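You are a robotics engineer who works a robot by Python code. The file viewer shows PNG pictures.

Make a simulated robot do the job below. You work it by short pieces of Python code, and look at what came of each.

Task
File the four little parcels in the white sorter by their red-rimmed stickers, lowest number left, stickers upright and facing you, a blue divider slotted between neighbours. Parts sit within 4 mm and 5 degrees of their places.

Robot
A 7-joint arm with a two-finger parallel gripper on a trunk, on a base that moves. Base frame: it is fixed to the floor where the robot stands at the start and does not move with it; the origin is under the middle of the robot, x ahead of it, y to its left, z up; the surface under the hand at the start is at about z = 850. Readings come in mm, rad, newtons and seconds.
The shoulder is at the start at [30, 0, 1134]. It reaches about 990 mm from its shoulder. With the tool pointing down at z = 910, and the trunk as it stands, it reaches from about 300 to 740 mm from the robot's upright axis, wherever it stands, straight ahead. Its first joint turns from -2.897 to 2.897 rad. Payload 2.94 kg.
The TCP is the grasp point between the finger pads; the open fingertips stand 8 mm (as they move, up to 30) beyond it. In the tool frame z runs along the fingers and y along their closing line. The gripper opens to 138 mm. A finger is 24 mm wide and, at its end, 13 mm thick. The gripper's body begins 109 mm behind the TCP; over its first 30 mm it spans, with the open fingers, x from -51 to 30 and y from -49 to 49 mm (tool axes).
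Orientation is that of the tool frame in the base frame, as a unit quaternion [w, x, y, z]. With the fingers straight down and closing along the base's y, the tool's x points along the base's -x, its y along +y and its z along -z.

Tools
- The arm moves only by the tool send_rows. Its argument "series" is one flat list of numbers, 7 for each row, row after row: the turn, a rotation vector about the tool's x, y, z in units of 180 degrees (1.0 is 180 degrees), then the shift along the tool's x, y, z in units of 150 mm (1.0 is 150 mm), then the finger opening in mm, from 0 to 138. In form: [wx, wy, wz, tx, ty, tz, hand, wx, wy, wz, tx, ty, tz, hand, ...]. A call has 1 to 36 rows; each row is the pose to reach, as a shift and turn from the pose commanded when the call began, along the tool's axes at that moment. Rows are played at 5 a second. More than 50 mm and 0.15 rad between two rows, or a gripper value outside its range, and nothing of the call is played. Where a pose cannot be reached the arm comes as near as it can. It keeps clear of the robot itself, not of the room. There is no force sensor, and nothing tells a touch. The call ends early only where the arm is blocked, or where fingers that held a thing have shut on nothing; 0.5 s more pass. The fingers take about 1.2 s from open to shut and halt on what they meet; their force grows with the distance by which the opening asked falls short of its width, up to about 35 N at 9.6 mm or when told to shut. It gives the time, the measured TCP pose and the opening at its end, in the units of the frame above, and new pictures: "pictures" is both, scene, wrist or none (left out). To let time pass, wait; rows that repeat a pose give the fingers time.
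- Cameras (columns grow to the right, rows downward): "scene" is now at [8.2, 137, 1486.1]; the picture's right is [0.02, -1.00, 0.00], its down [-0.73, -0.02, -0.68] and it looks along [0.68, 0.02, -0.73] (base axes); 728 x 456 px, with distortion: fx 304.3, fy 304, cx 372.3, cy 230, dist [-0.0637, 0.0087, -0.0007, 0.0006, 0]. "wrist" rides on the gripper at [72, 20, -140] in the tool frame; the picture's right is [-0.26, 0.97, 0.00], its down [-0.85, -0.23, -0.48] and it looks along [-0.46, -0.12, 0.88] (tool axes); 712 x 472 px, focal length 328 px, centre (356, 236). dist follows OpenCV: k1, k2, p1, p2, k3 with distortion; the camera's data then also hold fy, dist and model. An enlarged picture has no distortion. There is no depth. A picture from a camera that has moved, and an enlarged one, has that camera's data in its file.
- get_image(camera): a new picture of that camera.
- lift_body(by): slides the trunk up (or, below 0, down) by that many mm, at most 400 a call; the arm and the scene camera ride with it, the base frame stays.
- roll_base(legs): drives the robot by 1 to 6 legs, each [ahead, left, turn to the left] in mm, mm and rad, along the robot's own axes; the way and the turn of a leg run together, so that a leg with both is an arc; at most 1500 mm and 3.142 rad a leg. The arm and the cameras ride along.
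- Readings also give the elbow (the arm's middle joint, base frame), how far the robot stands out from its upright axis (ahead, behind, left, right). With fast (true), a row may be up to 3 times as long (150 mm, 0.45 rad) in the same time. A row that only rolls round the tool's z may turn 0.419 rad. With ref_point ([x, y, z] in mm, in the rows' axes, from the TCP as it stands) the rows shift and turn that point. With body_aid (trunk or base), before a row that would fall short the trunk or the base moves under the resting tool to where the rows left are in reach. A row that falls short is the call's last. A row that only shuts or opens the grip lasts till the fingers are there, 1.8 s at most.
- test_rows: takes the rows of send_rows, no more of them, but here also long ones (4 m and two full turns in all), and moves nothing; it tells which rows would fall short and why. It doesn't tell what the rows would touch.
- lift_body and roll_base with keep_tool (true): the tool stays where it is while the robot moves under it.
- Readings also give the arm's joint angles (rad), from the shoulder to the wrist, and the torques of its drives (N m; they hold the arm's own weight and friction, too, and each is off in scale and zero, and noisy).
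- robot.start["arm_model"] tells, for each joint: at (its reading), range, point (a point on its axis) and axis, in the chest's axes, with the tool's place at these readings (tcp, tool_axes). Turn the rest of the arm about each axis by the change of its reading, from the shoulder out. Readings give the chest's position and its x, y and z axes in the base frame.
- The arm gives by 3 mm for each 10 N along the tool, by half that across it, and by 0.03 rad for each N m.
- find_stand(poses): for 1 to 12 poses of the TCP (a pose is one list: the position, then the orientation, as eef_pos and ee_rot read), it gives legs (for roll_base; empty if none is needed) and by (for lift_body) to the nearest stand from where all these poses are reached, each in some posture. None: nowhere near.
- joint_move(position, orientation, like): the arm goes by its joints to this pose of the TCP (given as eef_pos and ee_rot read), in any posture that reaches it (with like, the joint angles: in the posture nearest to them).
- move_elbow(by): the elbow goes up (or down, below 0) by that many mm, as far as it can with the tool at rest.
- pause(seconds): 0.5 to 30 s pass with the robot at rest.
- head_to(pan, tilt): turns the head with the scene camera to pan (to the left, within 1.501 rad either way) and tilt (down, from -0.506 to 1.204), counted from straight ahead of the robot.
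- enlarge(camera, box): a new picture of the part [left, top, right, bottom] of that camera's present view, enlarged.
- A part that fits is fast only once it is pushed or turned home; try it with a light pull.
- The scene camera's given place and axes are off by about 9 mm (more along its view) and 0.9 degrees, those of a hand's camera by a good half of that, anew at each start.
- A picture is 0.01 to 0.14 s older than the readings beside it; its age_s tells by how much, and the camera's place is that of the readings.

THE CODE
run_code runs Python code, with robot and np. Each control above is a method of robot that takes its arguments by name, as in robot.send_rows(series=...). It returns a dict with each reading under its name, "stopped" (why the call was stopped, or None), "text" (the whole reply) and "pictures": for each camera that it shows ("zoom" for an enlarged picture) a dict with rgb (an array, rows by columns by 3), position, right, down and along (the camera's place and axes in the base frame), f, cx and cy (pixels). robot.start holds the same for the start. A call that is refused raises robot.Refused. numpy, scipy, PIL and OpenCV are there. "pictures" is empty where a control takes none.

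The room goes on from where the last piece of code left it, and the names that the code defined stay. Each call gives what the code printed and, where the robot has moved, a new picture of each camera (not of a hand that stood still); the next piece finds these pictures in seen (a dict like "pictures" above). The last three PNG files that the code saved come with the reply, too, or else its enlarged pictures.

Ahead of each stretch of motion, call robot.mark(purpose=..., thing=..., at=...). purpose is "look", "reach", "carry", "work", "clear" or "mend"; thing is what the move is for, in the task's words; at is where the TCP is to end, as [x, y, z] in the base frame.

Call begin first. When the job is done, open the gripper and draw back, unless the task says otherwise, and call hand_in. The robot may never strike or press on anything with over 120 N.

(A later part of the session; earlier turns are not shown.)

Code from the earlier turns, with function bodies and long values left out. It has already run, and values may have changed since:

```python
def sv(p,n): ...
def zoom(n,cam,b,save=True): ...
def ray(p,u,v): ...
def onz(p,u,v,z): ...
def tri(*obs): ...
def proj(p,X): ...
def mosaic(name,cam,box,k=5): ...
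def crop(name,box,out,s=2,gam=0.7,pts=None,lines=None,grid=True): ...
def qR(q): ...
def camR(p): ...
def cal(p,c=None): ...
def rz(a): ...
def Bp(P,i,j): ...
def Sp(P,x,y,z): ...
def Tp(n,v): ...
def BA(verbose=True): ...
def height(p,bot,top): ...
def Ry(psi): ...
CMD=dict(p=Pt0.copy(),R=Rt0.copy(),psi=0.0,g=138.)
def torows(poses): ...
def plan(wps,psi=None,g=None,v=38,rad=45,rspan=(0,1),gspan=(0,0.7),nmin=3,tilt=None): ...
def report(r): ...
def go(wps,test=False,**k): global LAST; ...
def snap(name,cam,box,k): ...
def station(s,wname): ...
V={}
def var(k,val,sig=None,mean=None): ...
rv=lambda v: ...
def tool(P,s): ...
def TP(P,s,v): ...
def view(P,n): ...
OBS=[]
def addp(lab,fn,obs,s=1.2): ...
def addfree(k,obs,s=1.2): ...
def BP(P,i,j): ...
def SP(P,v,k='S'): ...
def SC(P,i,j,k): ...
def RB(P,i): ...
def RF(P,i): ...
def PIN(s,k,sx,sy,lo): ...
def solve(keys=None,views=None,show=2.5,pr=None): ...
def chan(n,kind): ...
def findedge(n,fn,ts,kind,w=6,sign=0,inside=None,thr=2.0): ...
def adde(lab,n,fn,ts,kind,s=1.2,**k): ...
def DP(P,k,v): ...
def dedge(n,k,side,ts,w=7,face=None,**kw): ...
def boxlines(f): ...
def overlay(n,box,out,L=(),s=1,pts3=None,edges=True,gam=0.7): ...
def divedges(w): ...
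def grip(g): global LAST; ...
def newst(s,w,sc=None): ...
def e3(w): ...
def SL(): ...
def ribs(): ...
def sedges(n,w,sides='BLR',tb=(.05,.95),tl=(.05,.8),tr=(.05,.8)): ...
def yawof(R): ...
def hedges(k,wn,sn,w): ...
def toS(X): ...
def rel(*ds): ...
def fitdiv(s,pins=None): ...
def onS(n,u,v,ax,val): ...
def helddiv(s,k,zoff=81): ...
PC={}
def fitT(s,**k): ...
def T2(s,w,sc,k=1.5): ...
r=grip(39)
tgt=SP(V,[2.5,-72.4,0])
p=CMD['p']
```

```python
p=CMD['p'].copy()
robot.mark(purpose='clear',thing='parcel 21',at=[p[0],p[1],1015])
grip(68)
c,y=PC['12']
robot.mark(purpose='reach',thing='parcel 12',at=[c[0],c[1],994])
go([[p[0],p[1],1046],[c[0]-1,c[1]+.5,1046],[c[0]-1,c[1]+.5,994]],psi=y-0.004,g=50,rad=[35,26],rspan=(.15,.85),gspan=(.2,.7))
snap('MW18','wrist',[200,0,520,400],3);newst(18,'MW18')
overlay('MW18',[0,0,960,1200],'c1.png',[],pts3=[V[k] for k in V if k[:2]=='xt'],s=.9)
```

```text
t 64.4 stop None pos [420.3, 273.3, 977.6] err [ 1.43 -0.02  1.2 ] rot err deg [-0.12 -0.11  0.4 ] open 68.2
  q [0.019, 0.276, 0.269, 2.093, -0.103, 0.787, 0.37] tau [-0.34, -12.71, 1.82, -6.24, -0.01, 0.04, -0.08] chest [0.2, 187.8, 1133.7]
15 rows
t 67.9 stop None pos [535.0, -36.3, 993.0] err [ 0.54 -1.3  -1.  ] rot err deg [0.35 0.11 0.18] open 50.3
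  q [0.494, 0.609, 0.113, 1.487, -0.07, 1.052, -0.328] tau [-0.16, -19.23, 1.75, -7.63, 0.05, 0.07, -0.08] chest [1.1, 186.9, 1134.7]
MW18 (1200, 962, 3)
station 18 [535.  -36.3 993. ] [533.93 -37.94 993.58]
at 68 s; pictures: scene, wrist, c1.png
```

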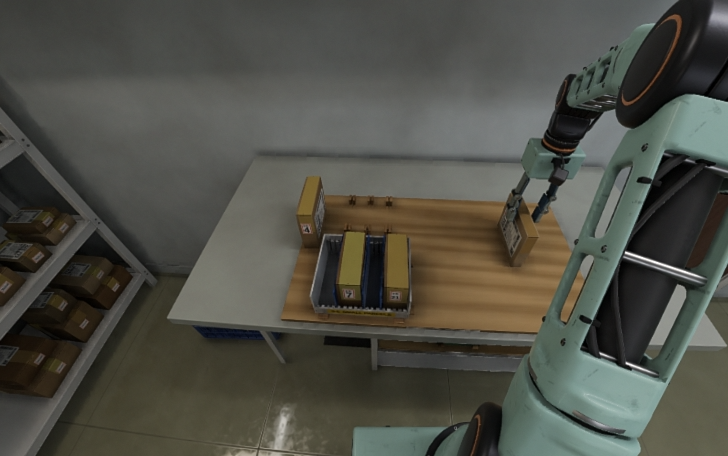

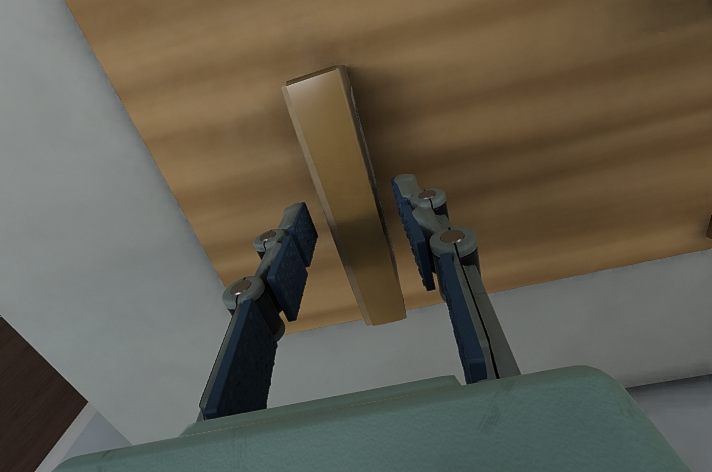

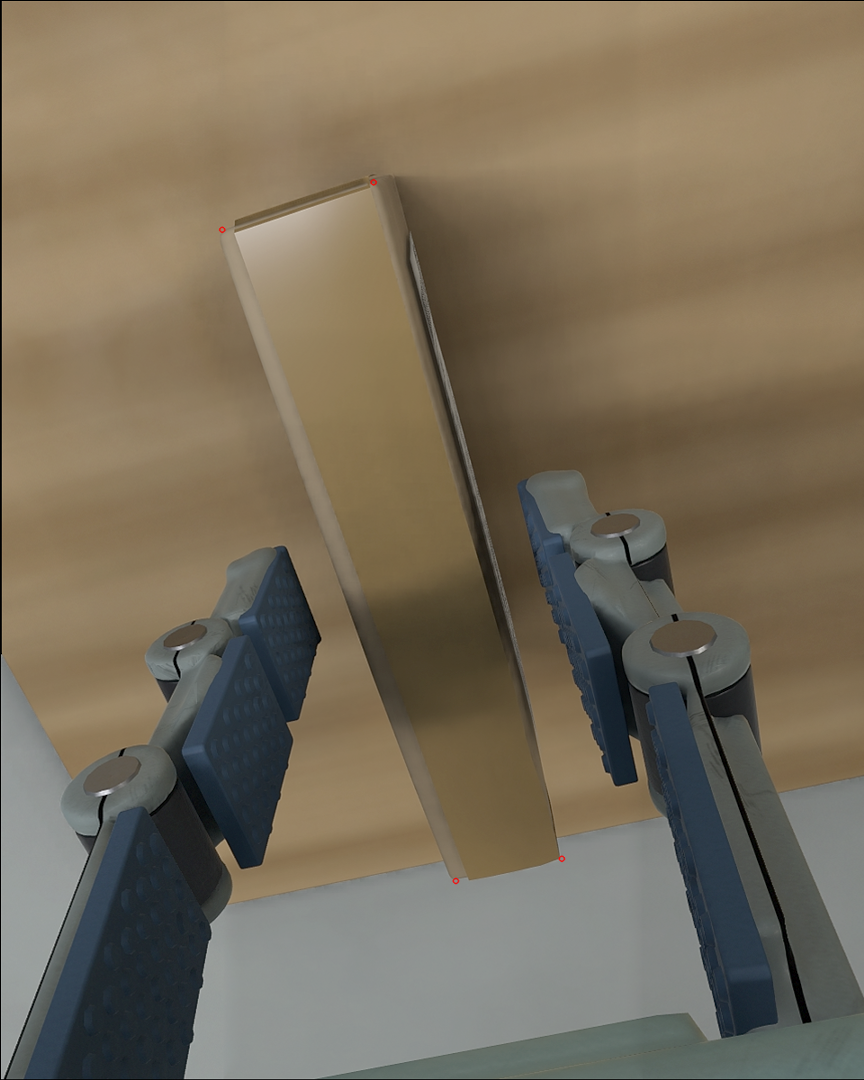

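```python
r=grip(17)
assert 22<r['opening']<33
tgt=SP(V,[1.0,-24,0]);tgt[2]=1088
robot.mark(purpose='carry',thing='parcel 12',at=[tgt[0],tgt[1],998])
p=CMD['p']
w=[[p[0],p[1],1135],[tgt[0],tgt[1],1135],tgt];kw=dict(psi=np.pi-0.065,rad=[90,24],rspan=(.06,.91),v=36)
t=robot.test_rows(series=torows(plan(w,**kw)[0]))['text'];print(t)
assert 'every row' in t
go(w,**kw)
snap('MW19','wrist',[100,0,560,400],3);snap('MS19','scene',[302,190,424,325],6);newst(19,'MW19','MS19')
fitT(19)
overlay('MW19',[0,0,1380,1200],'c1.png',[],pts3=ribs()+[SC(V,i,j,1) for i in(-1,1) for j in(-1,1)])
overlay('MS19',[0,0,745,817],'c2.png',[],s=1.5)
```

```text
t 68.6 stop None pos [535.4, -36.4, 993.5] err [ 0.94 -1.4  -0.5 ] rot err deg [0.23 0.11 0.18] open 29.2
  q [0.494, 0.611, 0.113, 1.485, -0.07, 1.054, -0.328] tau [-0.07, -19.25, 1.75, -7.36, 0.05, -0.08, -0.13] chest [1.1, 186.9, 1134.7]
every row is in reach
29 rows
t 74.8 stop None pos [419.1, 322.9, 1087.3] err [-1.25  0.88 -0.7 ] rot err deg [ 0.23 -0.01  0.05] open 29.2
  q [0.421, 0.194, 0.845, 1.899, -0.157, 1.115, -2.597] tau [0.28, -10.31, 2.54, -7.8, 0.13, -0.14, -0.16] chest [0.2, 186.0, 1134.1]
MW19 (1200, 1382, 3)
MS19 (817, 745, 3)
station 19 [ 419.1  322.9 1087.3] [ 419.54  322.   1089.14]
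tool [ 418.39  321.9  1087.81] in sorter [ -0.94 -24.24 228.89] cmd [ 420.35  322.02 1088.  ] [ 0.23 -0.02  0.15]
at 75 s; pictures: scene, wrist, c1.png, c2.png
```

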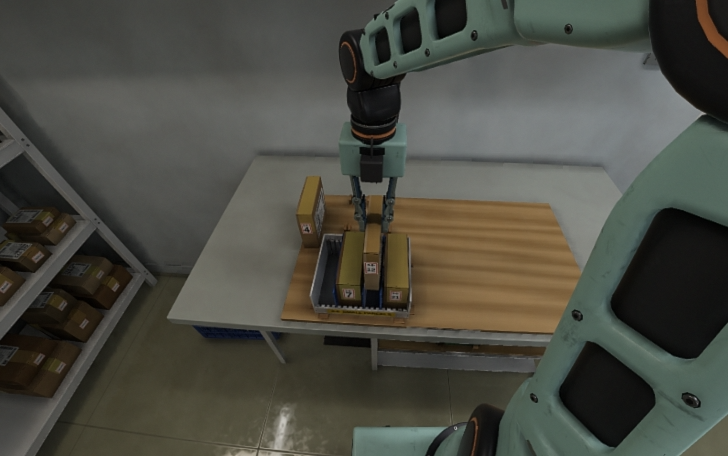

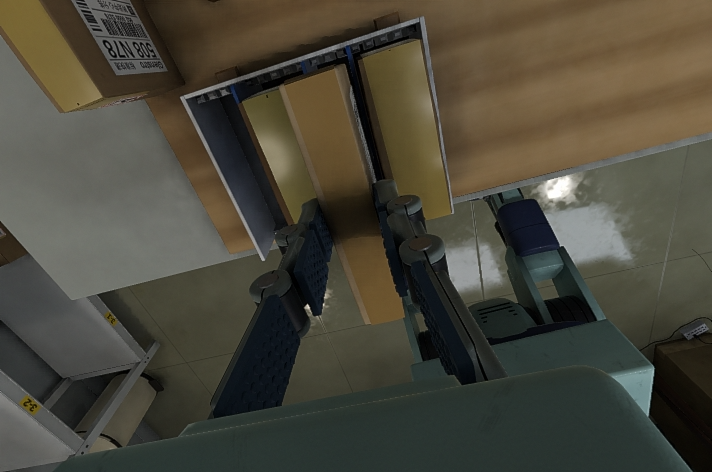

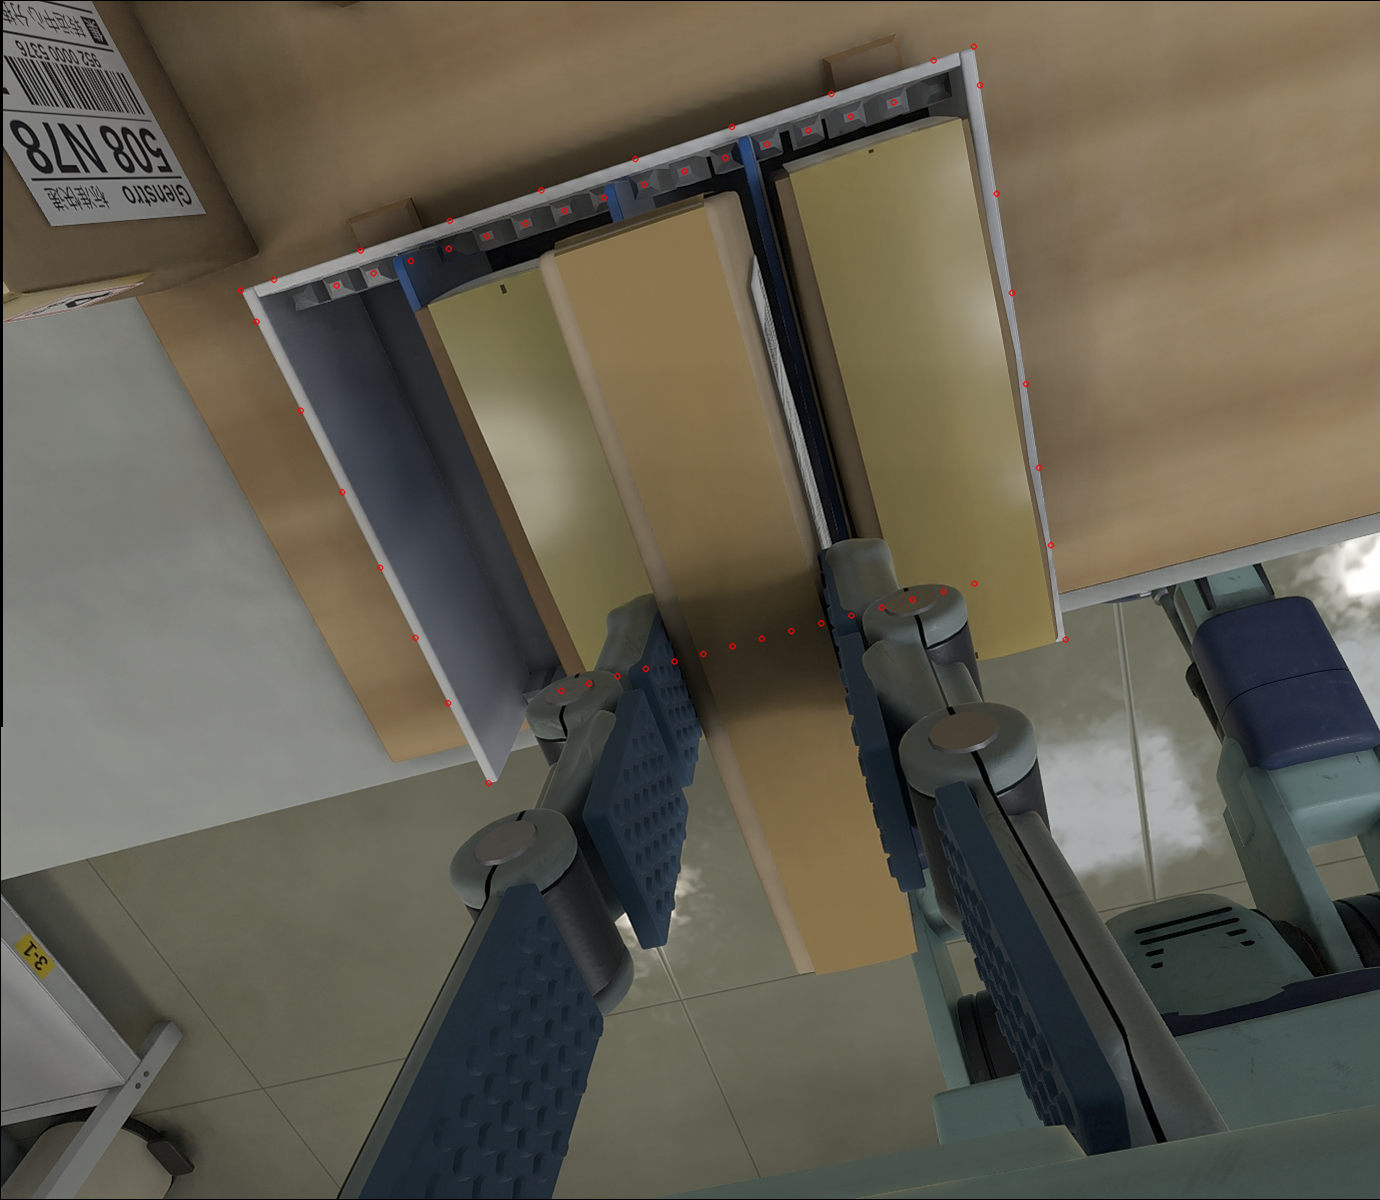

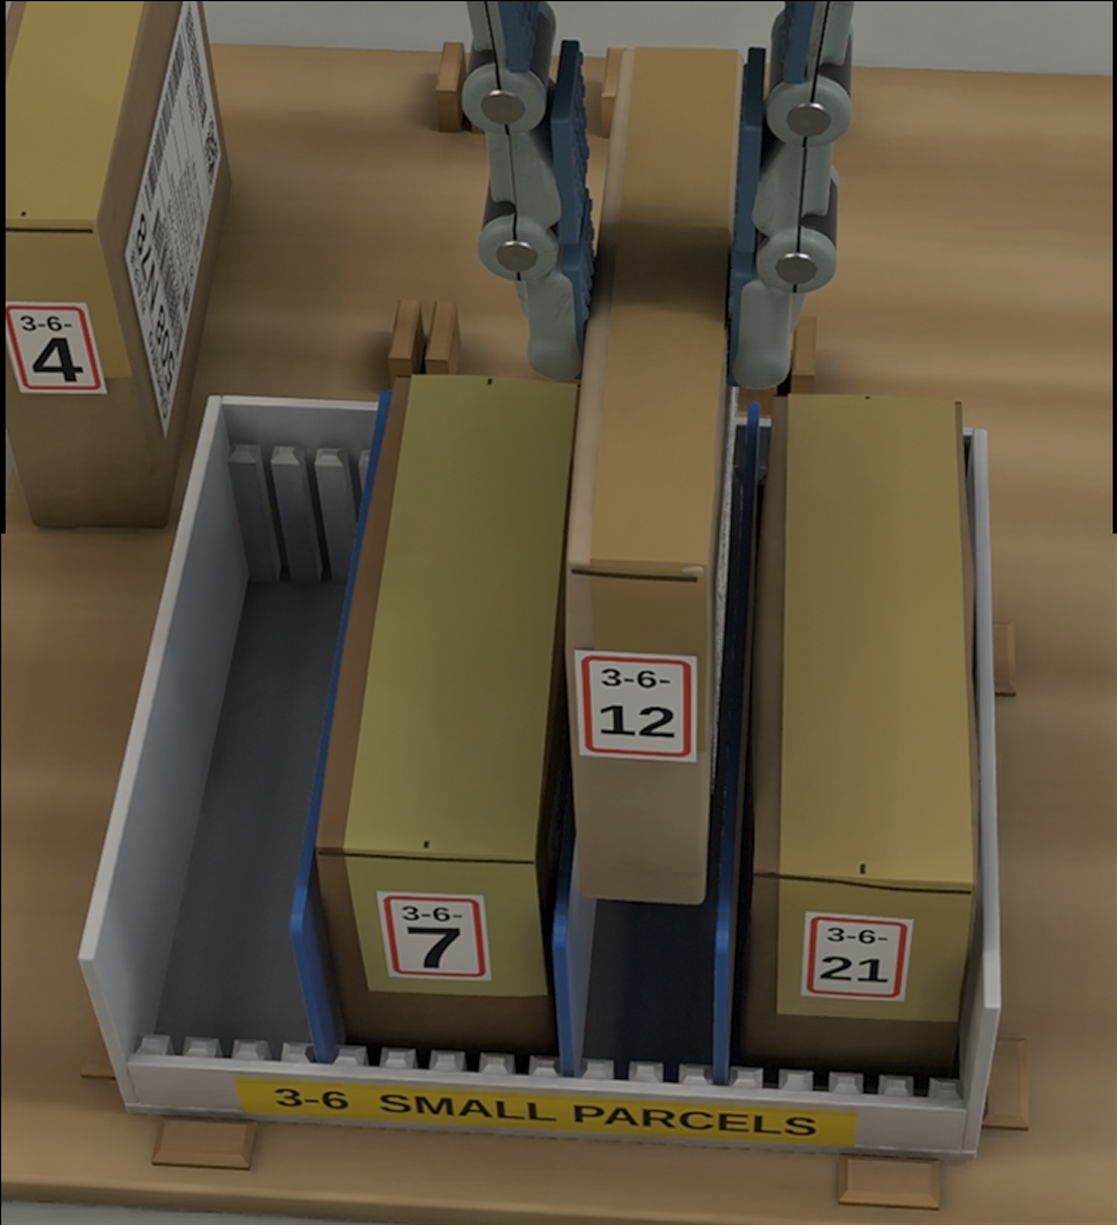

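```python
print('tape far l',T2(19,(555,256),(636,48)),'far r',T2(19,(704,205),(738,50)),'near l',T2(19,(816,974),(590,559)),'near r',T2(19,(917,952),(710,566)))
print('tfl',T2(19,(540,257),(622,50)),'tnl',T2(19,(796,974),(568,565)))
print('bottom near',onS('MS19',579/1.5,898/1.5,2,95),onS('MS19',706/1.5,905/1.5,2,95),'bottom far right',onS('MW19',739,192,2,95))
for nme,q in dict(d9n=(560,932),d12n=(722,943)).items(): print(nme,onS('MS19',q[0]/1.5,q[1]/1.5,2,87))
for nme,q in dict(d9f=(609,190),d12f=(745,142)).items(): print(nme,onS('MW19',*q,2,87))
print('21 dots',T2(19,(871,151),(868,398)),T2(19,(977,656),(863,869)))
```

```text
tape far l (array([ 71.78, -14.17, 216.68]), [0.1, 0.1]) far r (array([ 72.09, -37.2 , 216.88]), [0.1, 0.1]) near l (array([-75.22, -15.37, 216.28]), [0.2, 0.2]) near r (array([-75.34, -37.92, 215.98]), [0.5, 0.5])
tfl (array([ 72.31, -11.33, 215.38]), [0.3, 0.3]) tnl (array([-75.58, -11.08, 214.58]), [0.3, 0.3])
bottom near [-75.64 -10.03  95.  ] [-75.73 -38.37  95.  ] bottom far right [ 71.   -38.41  95.  ]
d9n [-79.77  -5.87  87.  ]
d12n [-80.38 -42.23  87.  ]
d9f [80.57 -5.93 87.  ]
d12f [ 81.24 -42.85  87.  ]
21 dots (array([ 70.72, -71.95, 102.48]), [0.2, 0.2]) (array([-69.31, -72.61, 102.88]), [0.2, 0.2])
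at 75 s; pictures: none, as the robot has not moved
```

```python
go(rel([1.3,0,-8],[1.3,0,-89.6]),v=13,rad=5)
snap('MS20','scene',[302,205,424,325],6);crop('MS20',[0,0,745,727],'c1.png',s=1.4)
```

```text
10 rows
t 77.2 stop None pos [421.8, 321.6, 999.4] err [ 0.15 -0.34  1.  ] rot err deg [ 0.23 -0.01  0.05] open 29.2
  q [0.34, 0.342, 0.78, 2.023, -0.305, 0.89, -2.475] tau [0.48, -11.94, 3.45, -6.89, 0.14, -0.07, -0.19] chest [0.1, 186.0, 1134.1]
MS20 (726, 745, 3)
at 77 s; pictures: scene, wrist, c1.png
```

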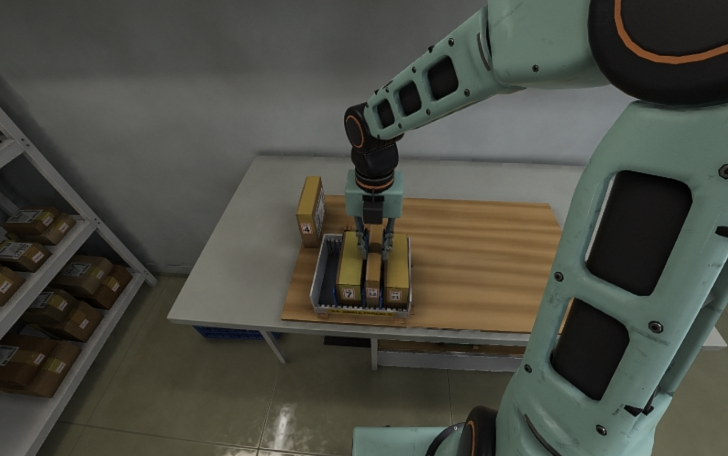

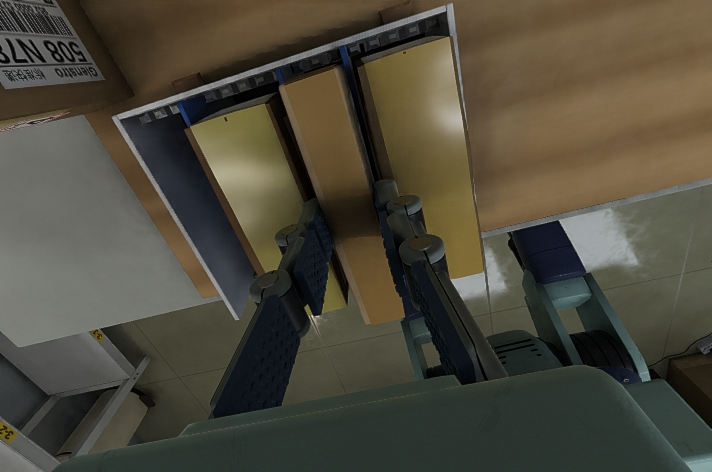

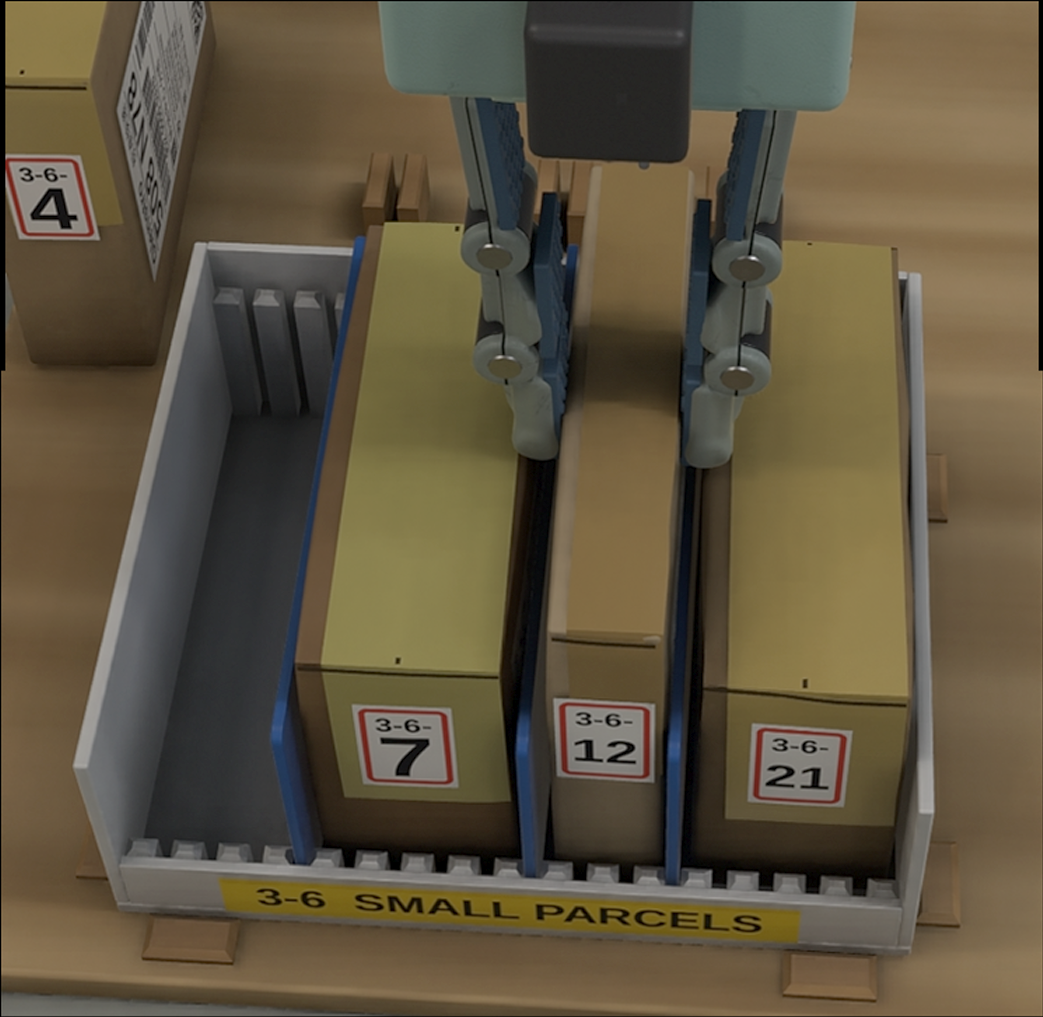

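```python
p=CMD['p'].copy()
robot.mark(purpose='clear',thing='parcel 12',at=[p[0],p[1],1030])
grip(46)
c,y=PC['4']
robot.mark(purpose='reach',thing='parcel 4',at=[c[0],c[1],996])
go([[p[0],p[1],1054],[c[0],c[1],1054],[c[0],c[1],996]],psi=np.pi+y-0.003,g=62,rad=[28,28],rspan=(.2,.8),gspan=(.2,.7))
snap('MW21','wrist',[180,0,520,400],3);newst(21,'MW21')
overlay('MW21',[0,0,1020,1200],'c1.png',[],pts3=[V[k] for k in V if k[:2] in('4t','4d')],s=.8)
```

```text
t 77.7 stop None pos [421.8, 320.8, 999.0] err [ 0.15 -1.14  0.6 ] rot err deg [ 0.23 -0.01  0.05] open 46.2
  q [0.339, 0.346, 0.78, 2.019, -0.307, 0.892, -2.475] tau [-0.19, -11.74, 3.43, -6.29, 0.09, -0.07, -0.13] chest [0.1, 186.0, 1134.1]
12 rows
t 80.6 stop None pos [599.9, 488.0, 993.8] err [-0.16  1.21 -2.2 ] rot err deg [ 0.23 -0.   -0.06] open 61.8
  q [-0.188, 0.962, 0.656, 0.99, -0.536, 1.337, -2.375] tau [-0.43, -22.18, 5.01, -6.67, 0.02, -0.16, -0.09] chest [0.1, 185.9, 1134.1]
MW21 (1200, 1022, 3)
station 21 [599.9 488.  993.8] [599.49 487.47 994.2 ]
at 81 s; pictures: scene, wrist, c1.png
```

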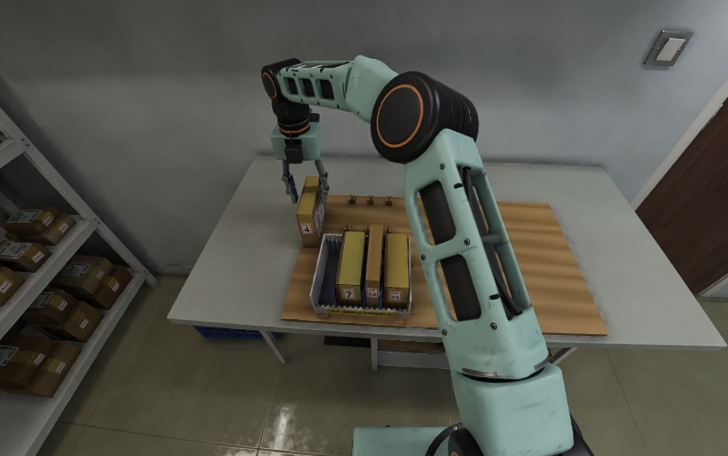

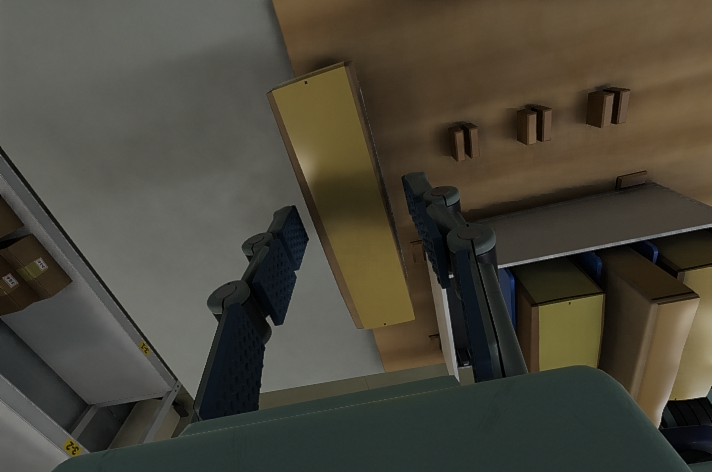

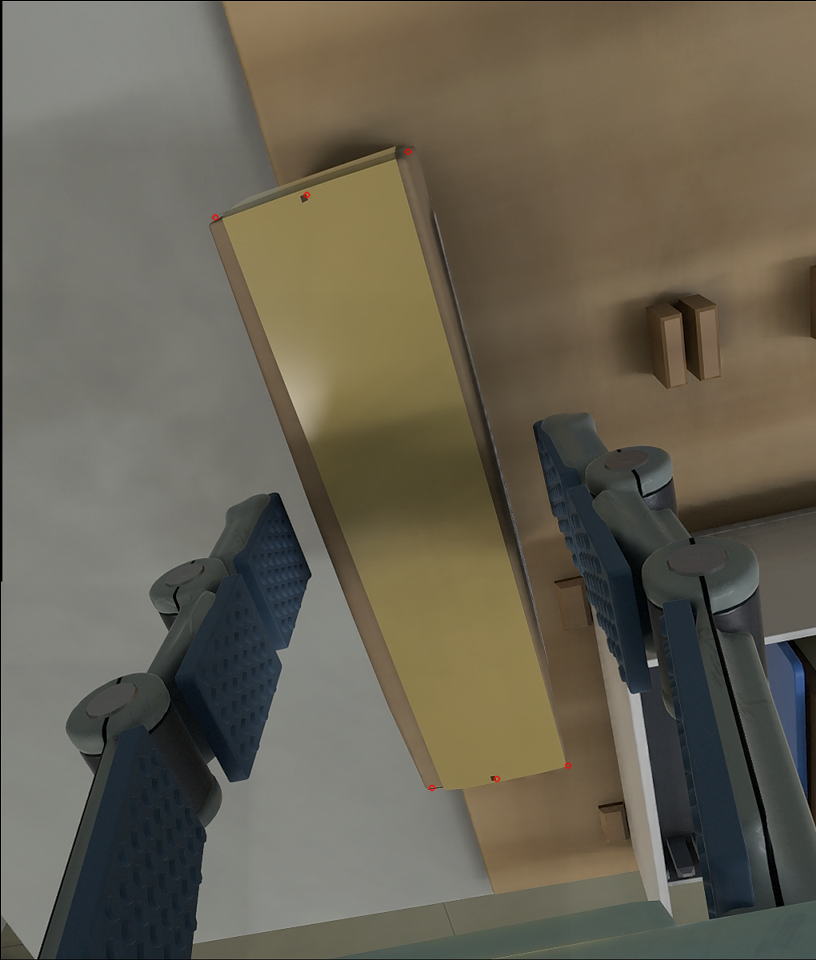

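```python
r=grip(29)
assert 34<r['opening']<44
tgt=SP(V,[0.8,78.4,0]);tgt[2]=1089
robot.mark(purpose='carry',thing='parcel 4',at=[tgt[0],tgt[1],999])
p=CMD['p']
w=[[p[0],p[1],1114],[tgt[0],tgt[1],1114],tgt];kw=dict(psi=np.pi-0.064,rad=[38,24],rspan=(.3,.88),v=34)
t=robot.test_rows(series=torows(plan(w,**kw)[0]))['text'];print(t)
assert 'every row' in t
go(w,**kw)
snap('MW22','wrist',[200,0,660,400],3);snap('MS22','scene',[285,190,407,325],6);newst(22,'MW22','MS22')
fitT(22,sides='BR')
overlay('MW22',[0,0,1380,1200],'c1.png',[],pts3=ribs()+[SC(V,i,j,1) for i in(-1,1) for j in(-1,1)])
overlay('MS22',[0,0,745,817],'c2.png',[],s=1.5)
```

```text
t 81.3 stop None pos [599.8, 487.9, 993.7] err [-0.26  1.11 -2.3 ] rot err deg [ 0.23 -0.   -0.06] open 40.8
  q [-0.188, 0.962, 0.656, 0.99, -0.536, 1.337, -2.375] tau [-0.11, -22.5, 5.39, -7.05, 0.15, -0.12, -0.18] chest [0.1, 185.9, 1134.1]
every row is in reach
12 rows
t 84.2 stop None pos [426.8, 424.8, 1088.9] err [ 0.39  0.56 -0.1 ] rot err deg [0.12 0.11 0.46] open 40.8
  q [0.101, 0.353, 0.798, 1.717, -0.267, 1.183, -2.318] tau [-0.23, -13.2, 3.76, -7.65, -0.05, -0.12, -0.09] chest [0.2, 186.0, 1134.1]
MW22 (1200, 1382, 3)
MS22 (818, 747, 3)
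station 22 [ 426.8  424.8 1088.9] [ 426.93  425.13 1091.28]
tool [ 426.43  425.   1090.08] in sorter [  0.77  79.16 231.16] cmd [ 426.41  424.24 1089.  ] [0.19 0.05 0.39]
at 84 s; pictures: scene, wrist, c1.png, c2.png
```

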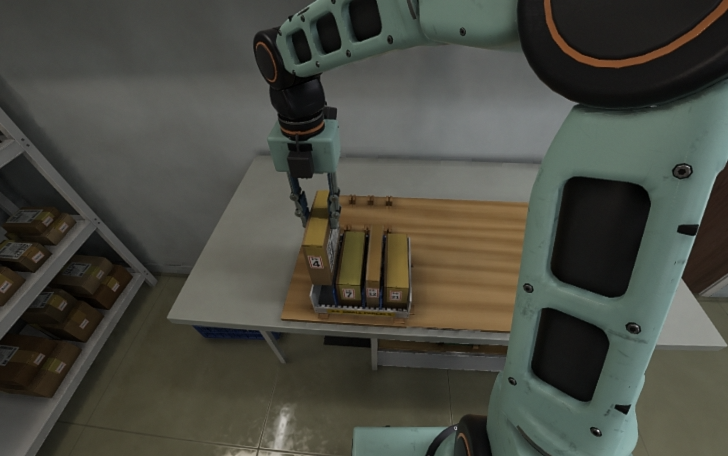

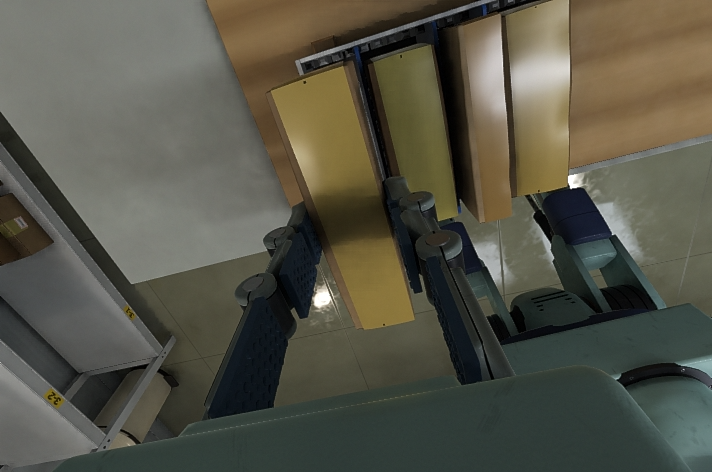

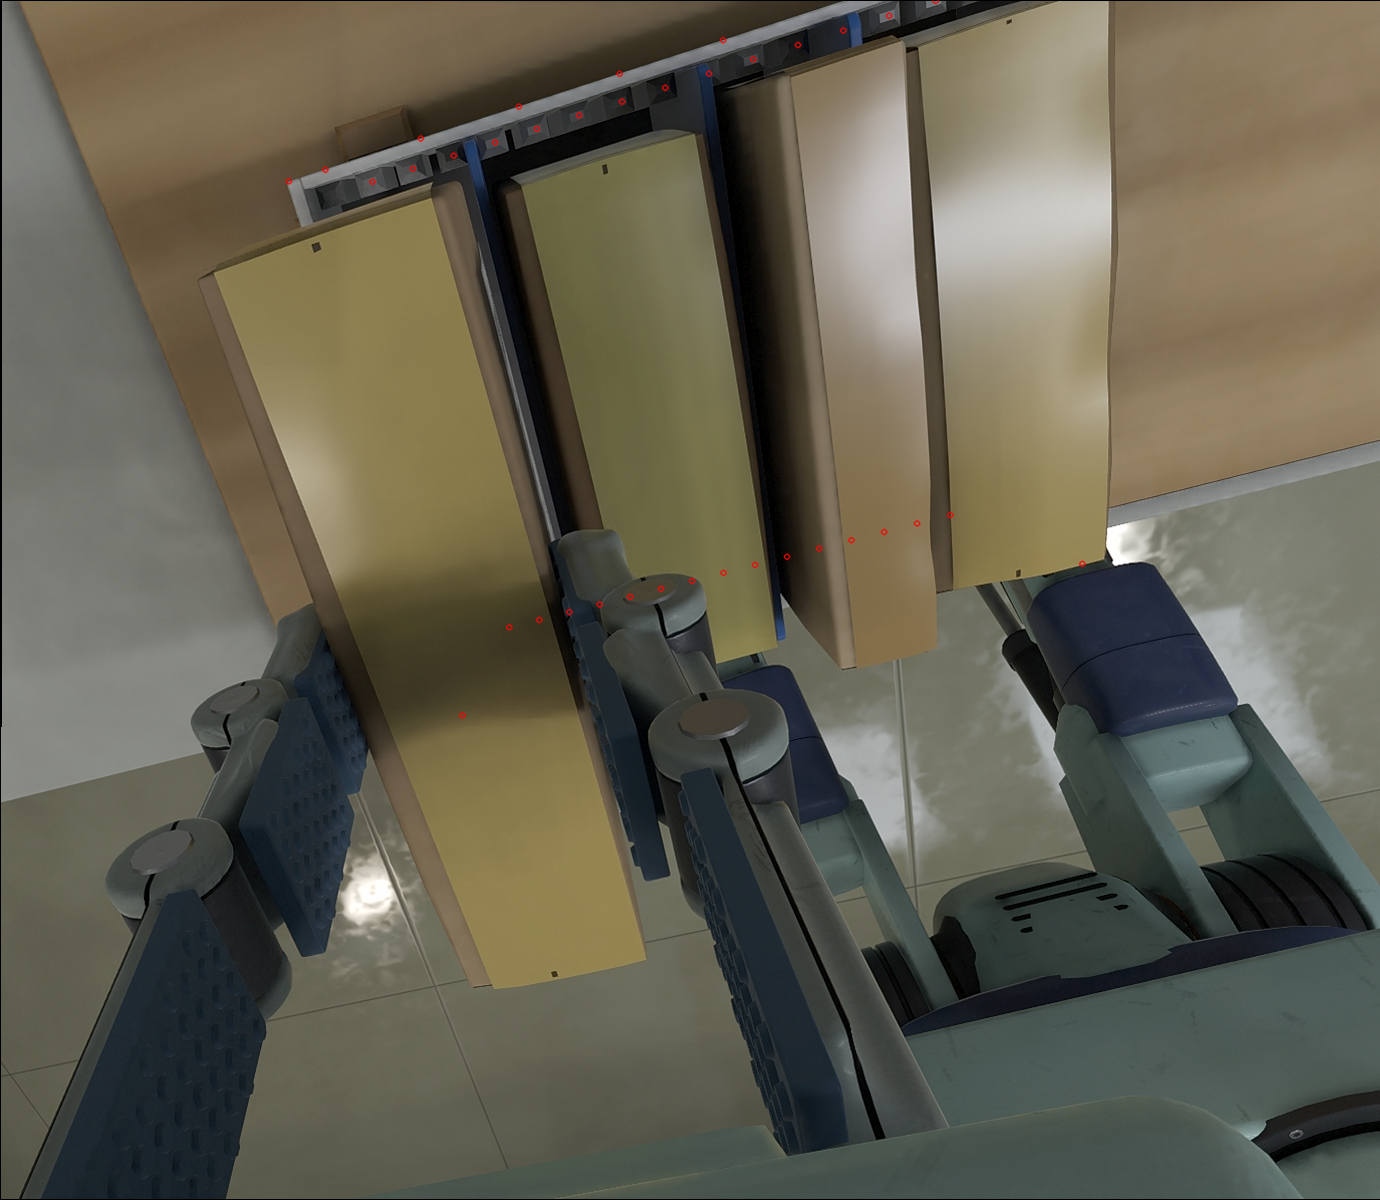

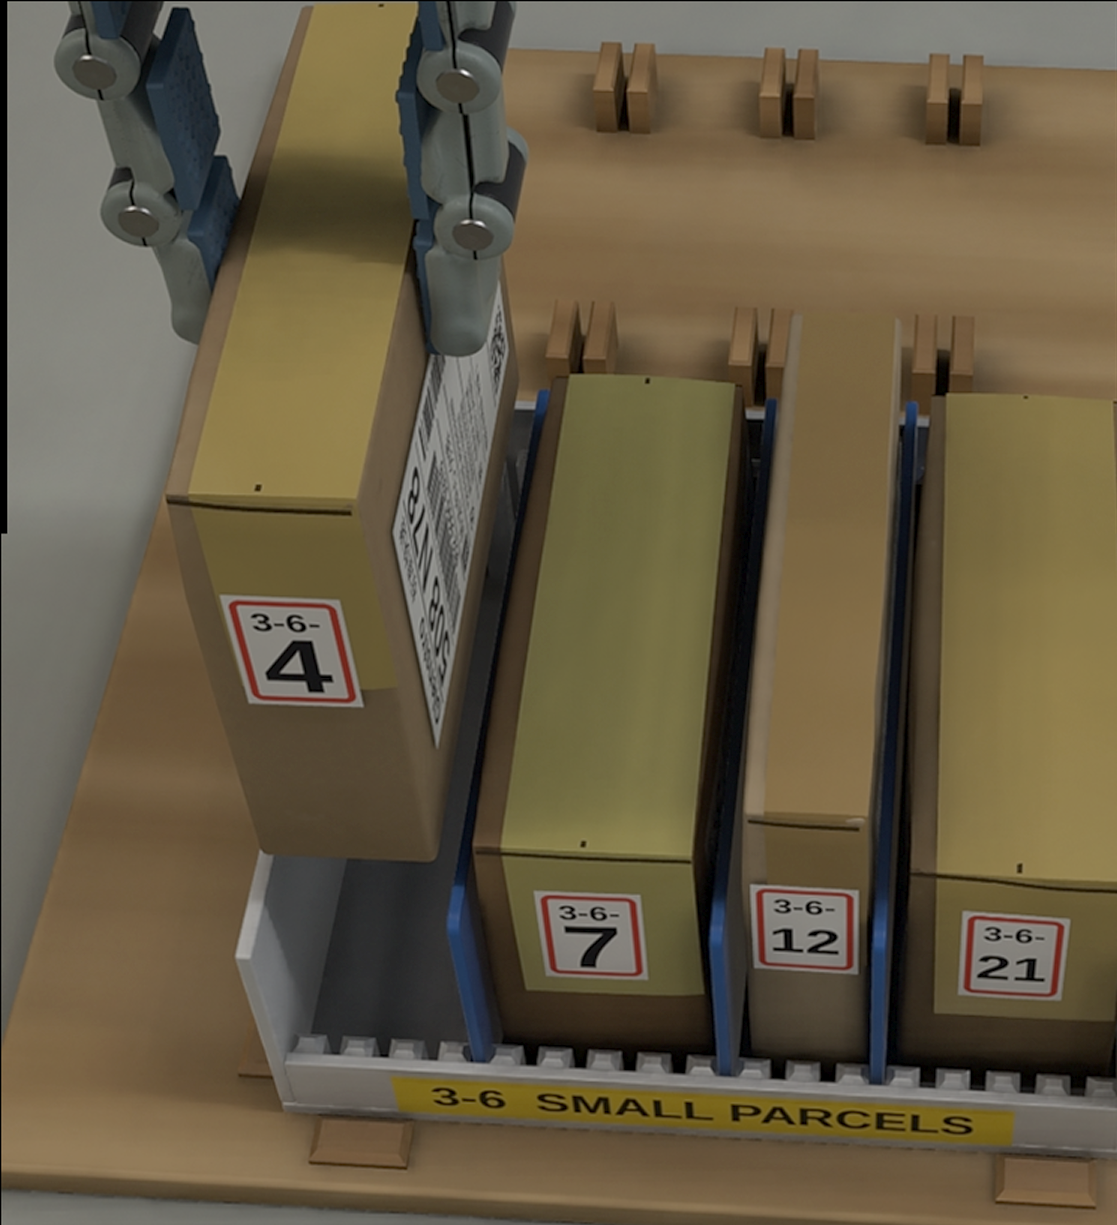

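```python
a=T2(22,(316,247),(381,5));b=T2(22,(554,974),(258,488));print(a,b)
bl,br=onS('MS22',260/1.5,853/1.5,2,96.5),onS('MS22',434/1.5,862/1.5,2,96.5);print(bl,br,onS('MS22',250/1.5,958/1.5,2,75.2),onS('MS22',455/1.5,918/1.5,2,87))
ctr=(a[0]+b[0])/2;yw=np.arctan2(*(a[0]-b[0])[[1,0]]);print(ctr,yw)
if abs(ctr[0])<2.5 and abs(ctr[1]-78.4)<2 and abs(yw)<.015 and abs((bl+br)[1]/2-ctr[1])<1.5:
    d=[-ctr[0],78.3-ctr[1]]
    go(rel(d+[-6],d+[-90.8]),psi=CMD['psi']-yw,rspan=(0,.1),v=13,rad=3)
    snap('MS23','scene',[295,205,417,325],6);crop('MS23',[0,0,745,727],'c1.png',s=1.4)
```

```text
(array([ 72.36,  79.44, 224.58]), [0.4, 0.4]) (array([-69.96,  78.63, 224.58]), [0.3, 0.3])
[-71.35  98.    96.5 ] [-71.34  58.38  96.5 ] [-85.91 100.74  75.2 ] [-79.74  53.33  87.  ]
[  1.2   79.03 224.58] 0.0056777548952421444
10 rows
t 86.4 stop None pos [424.2, 423.8, 998.8] err [-0.97  0.22  0.6 ] rot err deg [ 0.11 -0.    0.21] open 40.8
  q [0.049, 0.461, 0.737, 1.861, -0.37, 0.96, -2.225] tau [0.35, -12.59, 3.82, -6.22, 0.24, 0.1, -0.13] chest [-0.1, 185.9, 1134.2]
MS23 (727, 746, 3)
at 86 s; pictures: scene, wrist, c1.png
```

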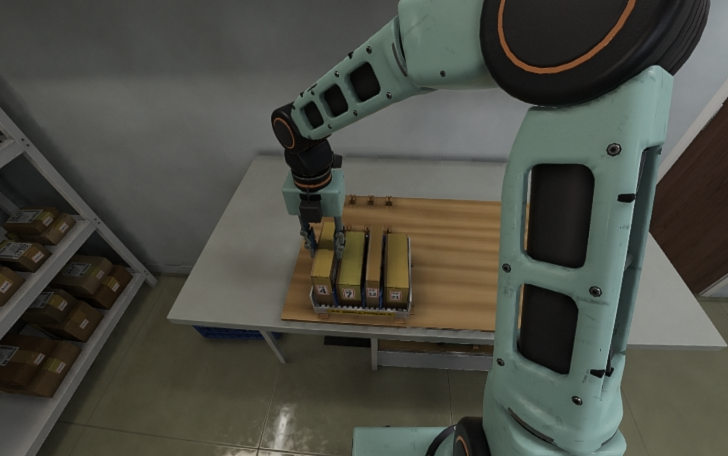

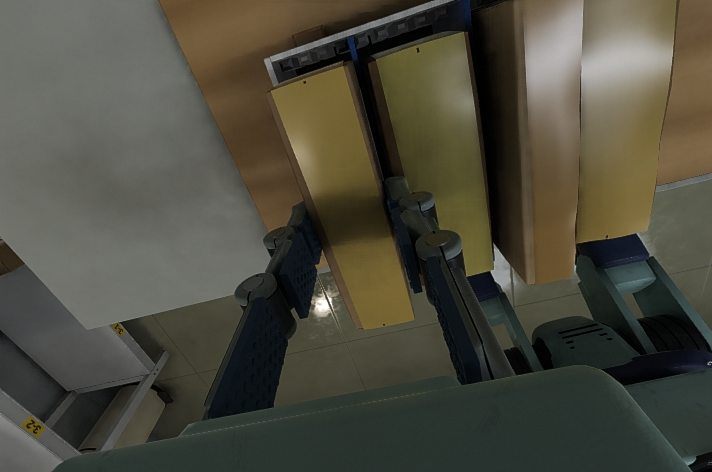

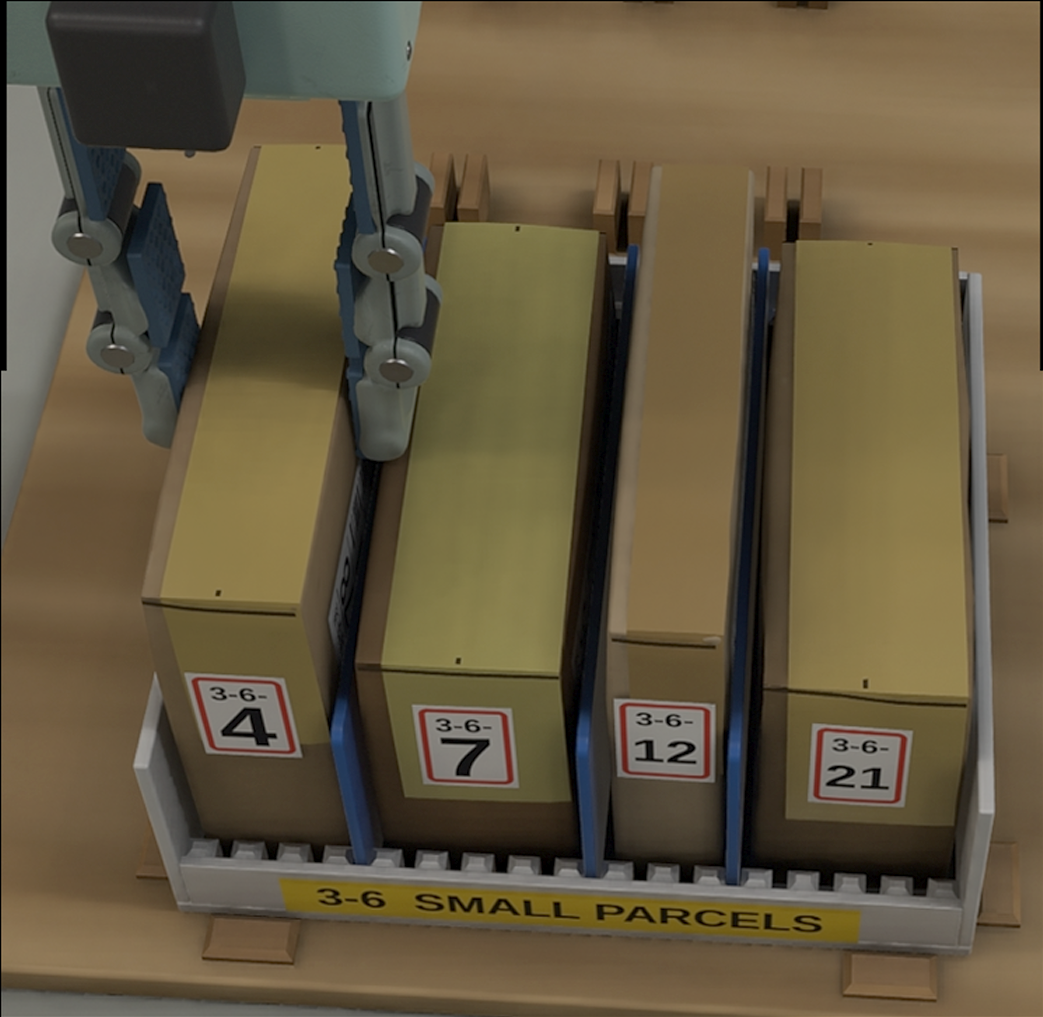

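```python
p=CMD['p'].copy()
robot.mark(purpose='clear',thing='parcel 4',at=[p[0],p[1],1150])
grip(58)
go([[p[0],p[1],1150]],g=110,gspan=(.25,1))
snap('MW24','wrist',[230,0,600,300],4);snap('MS24','scene',[295,205,417,325],6);newst(24,'MW24','MS24')
fitT(24,sides='B')
overlay('MW24',[0,0,1480,1200],'c1.png',[],pts3=[RB(V,i) for i in range(1,16)],edges=False)
overlay('MS24',[0,0,745,727],'c2.png',[],s=1.5,pts3=[SC(V,-1,1,1),SC(V,-1,-1,1),SC(V,1,-1,1)])
```

```text
t 87.2 stop None pos [424.1, 423.3, 999.2] err [-1.07 -0.28  1.  ] rot err deg [ 0.11 -0.    0.21] open 57.8
  q [0.049, 0.461, 0.737, 1.864, -0.37, 0.956, -2.224] tau [-0.01, -13.84, 4.22, -6.6, 0.07, -0.04, -0.14] chest [0.2, 186.0, 1134.1]
7 rows
t 89.1 stop None pos [425.4, 422.0, 1152.6] err [ 0.23 -1.58  2.6 ] rot err deg [ 0.22 -0.24  0.32] open 109.5
  q [0.122, 0.29, 0.819, 1.606, -0.215, 1.333, -2.354] tau [-0.6, -11.4, 3.08, -7.58, -0.03, -0.07, -0.1] chest [0.2, 186.0, 1134.1]
MW24 (1200, 1480, 3)
MS24 (727, 746, 3)
station 24 [ 425.4  422.  1152.6] [ 424.31  421.38 1152.94]
tool [ 423.83  421.77 1152.76] in sorter [ -1.62  75.77 293.84] cmd [ 425.17  423.58 1150.  ] [ 0.27 -0.21  0.28]
at 89 s; pictures: scene, wrist, c1.png, c2.png
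```

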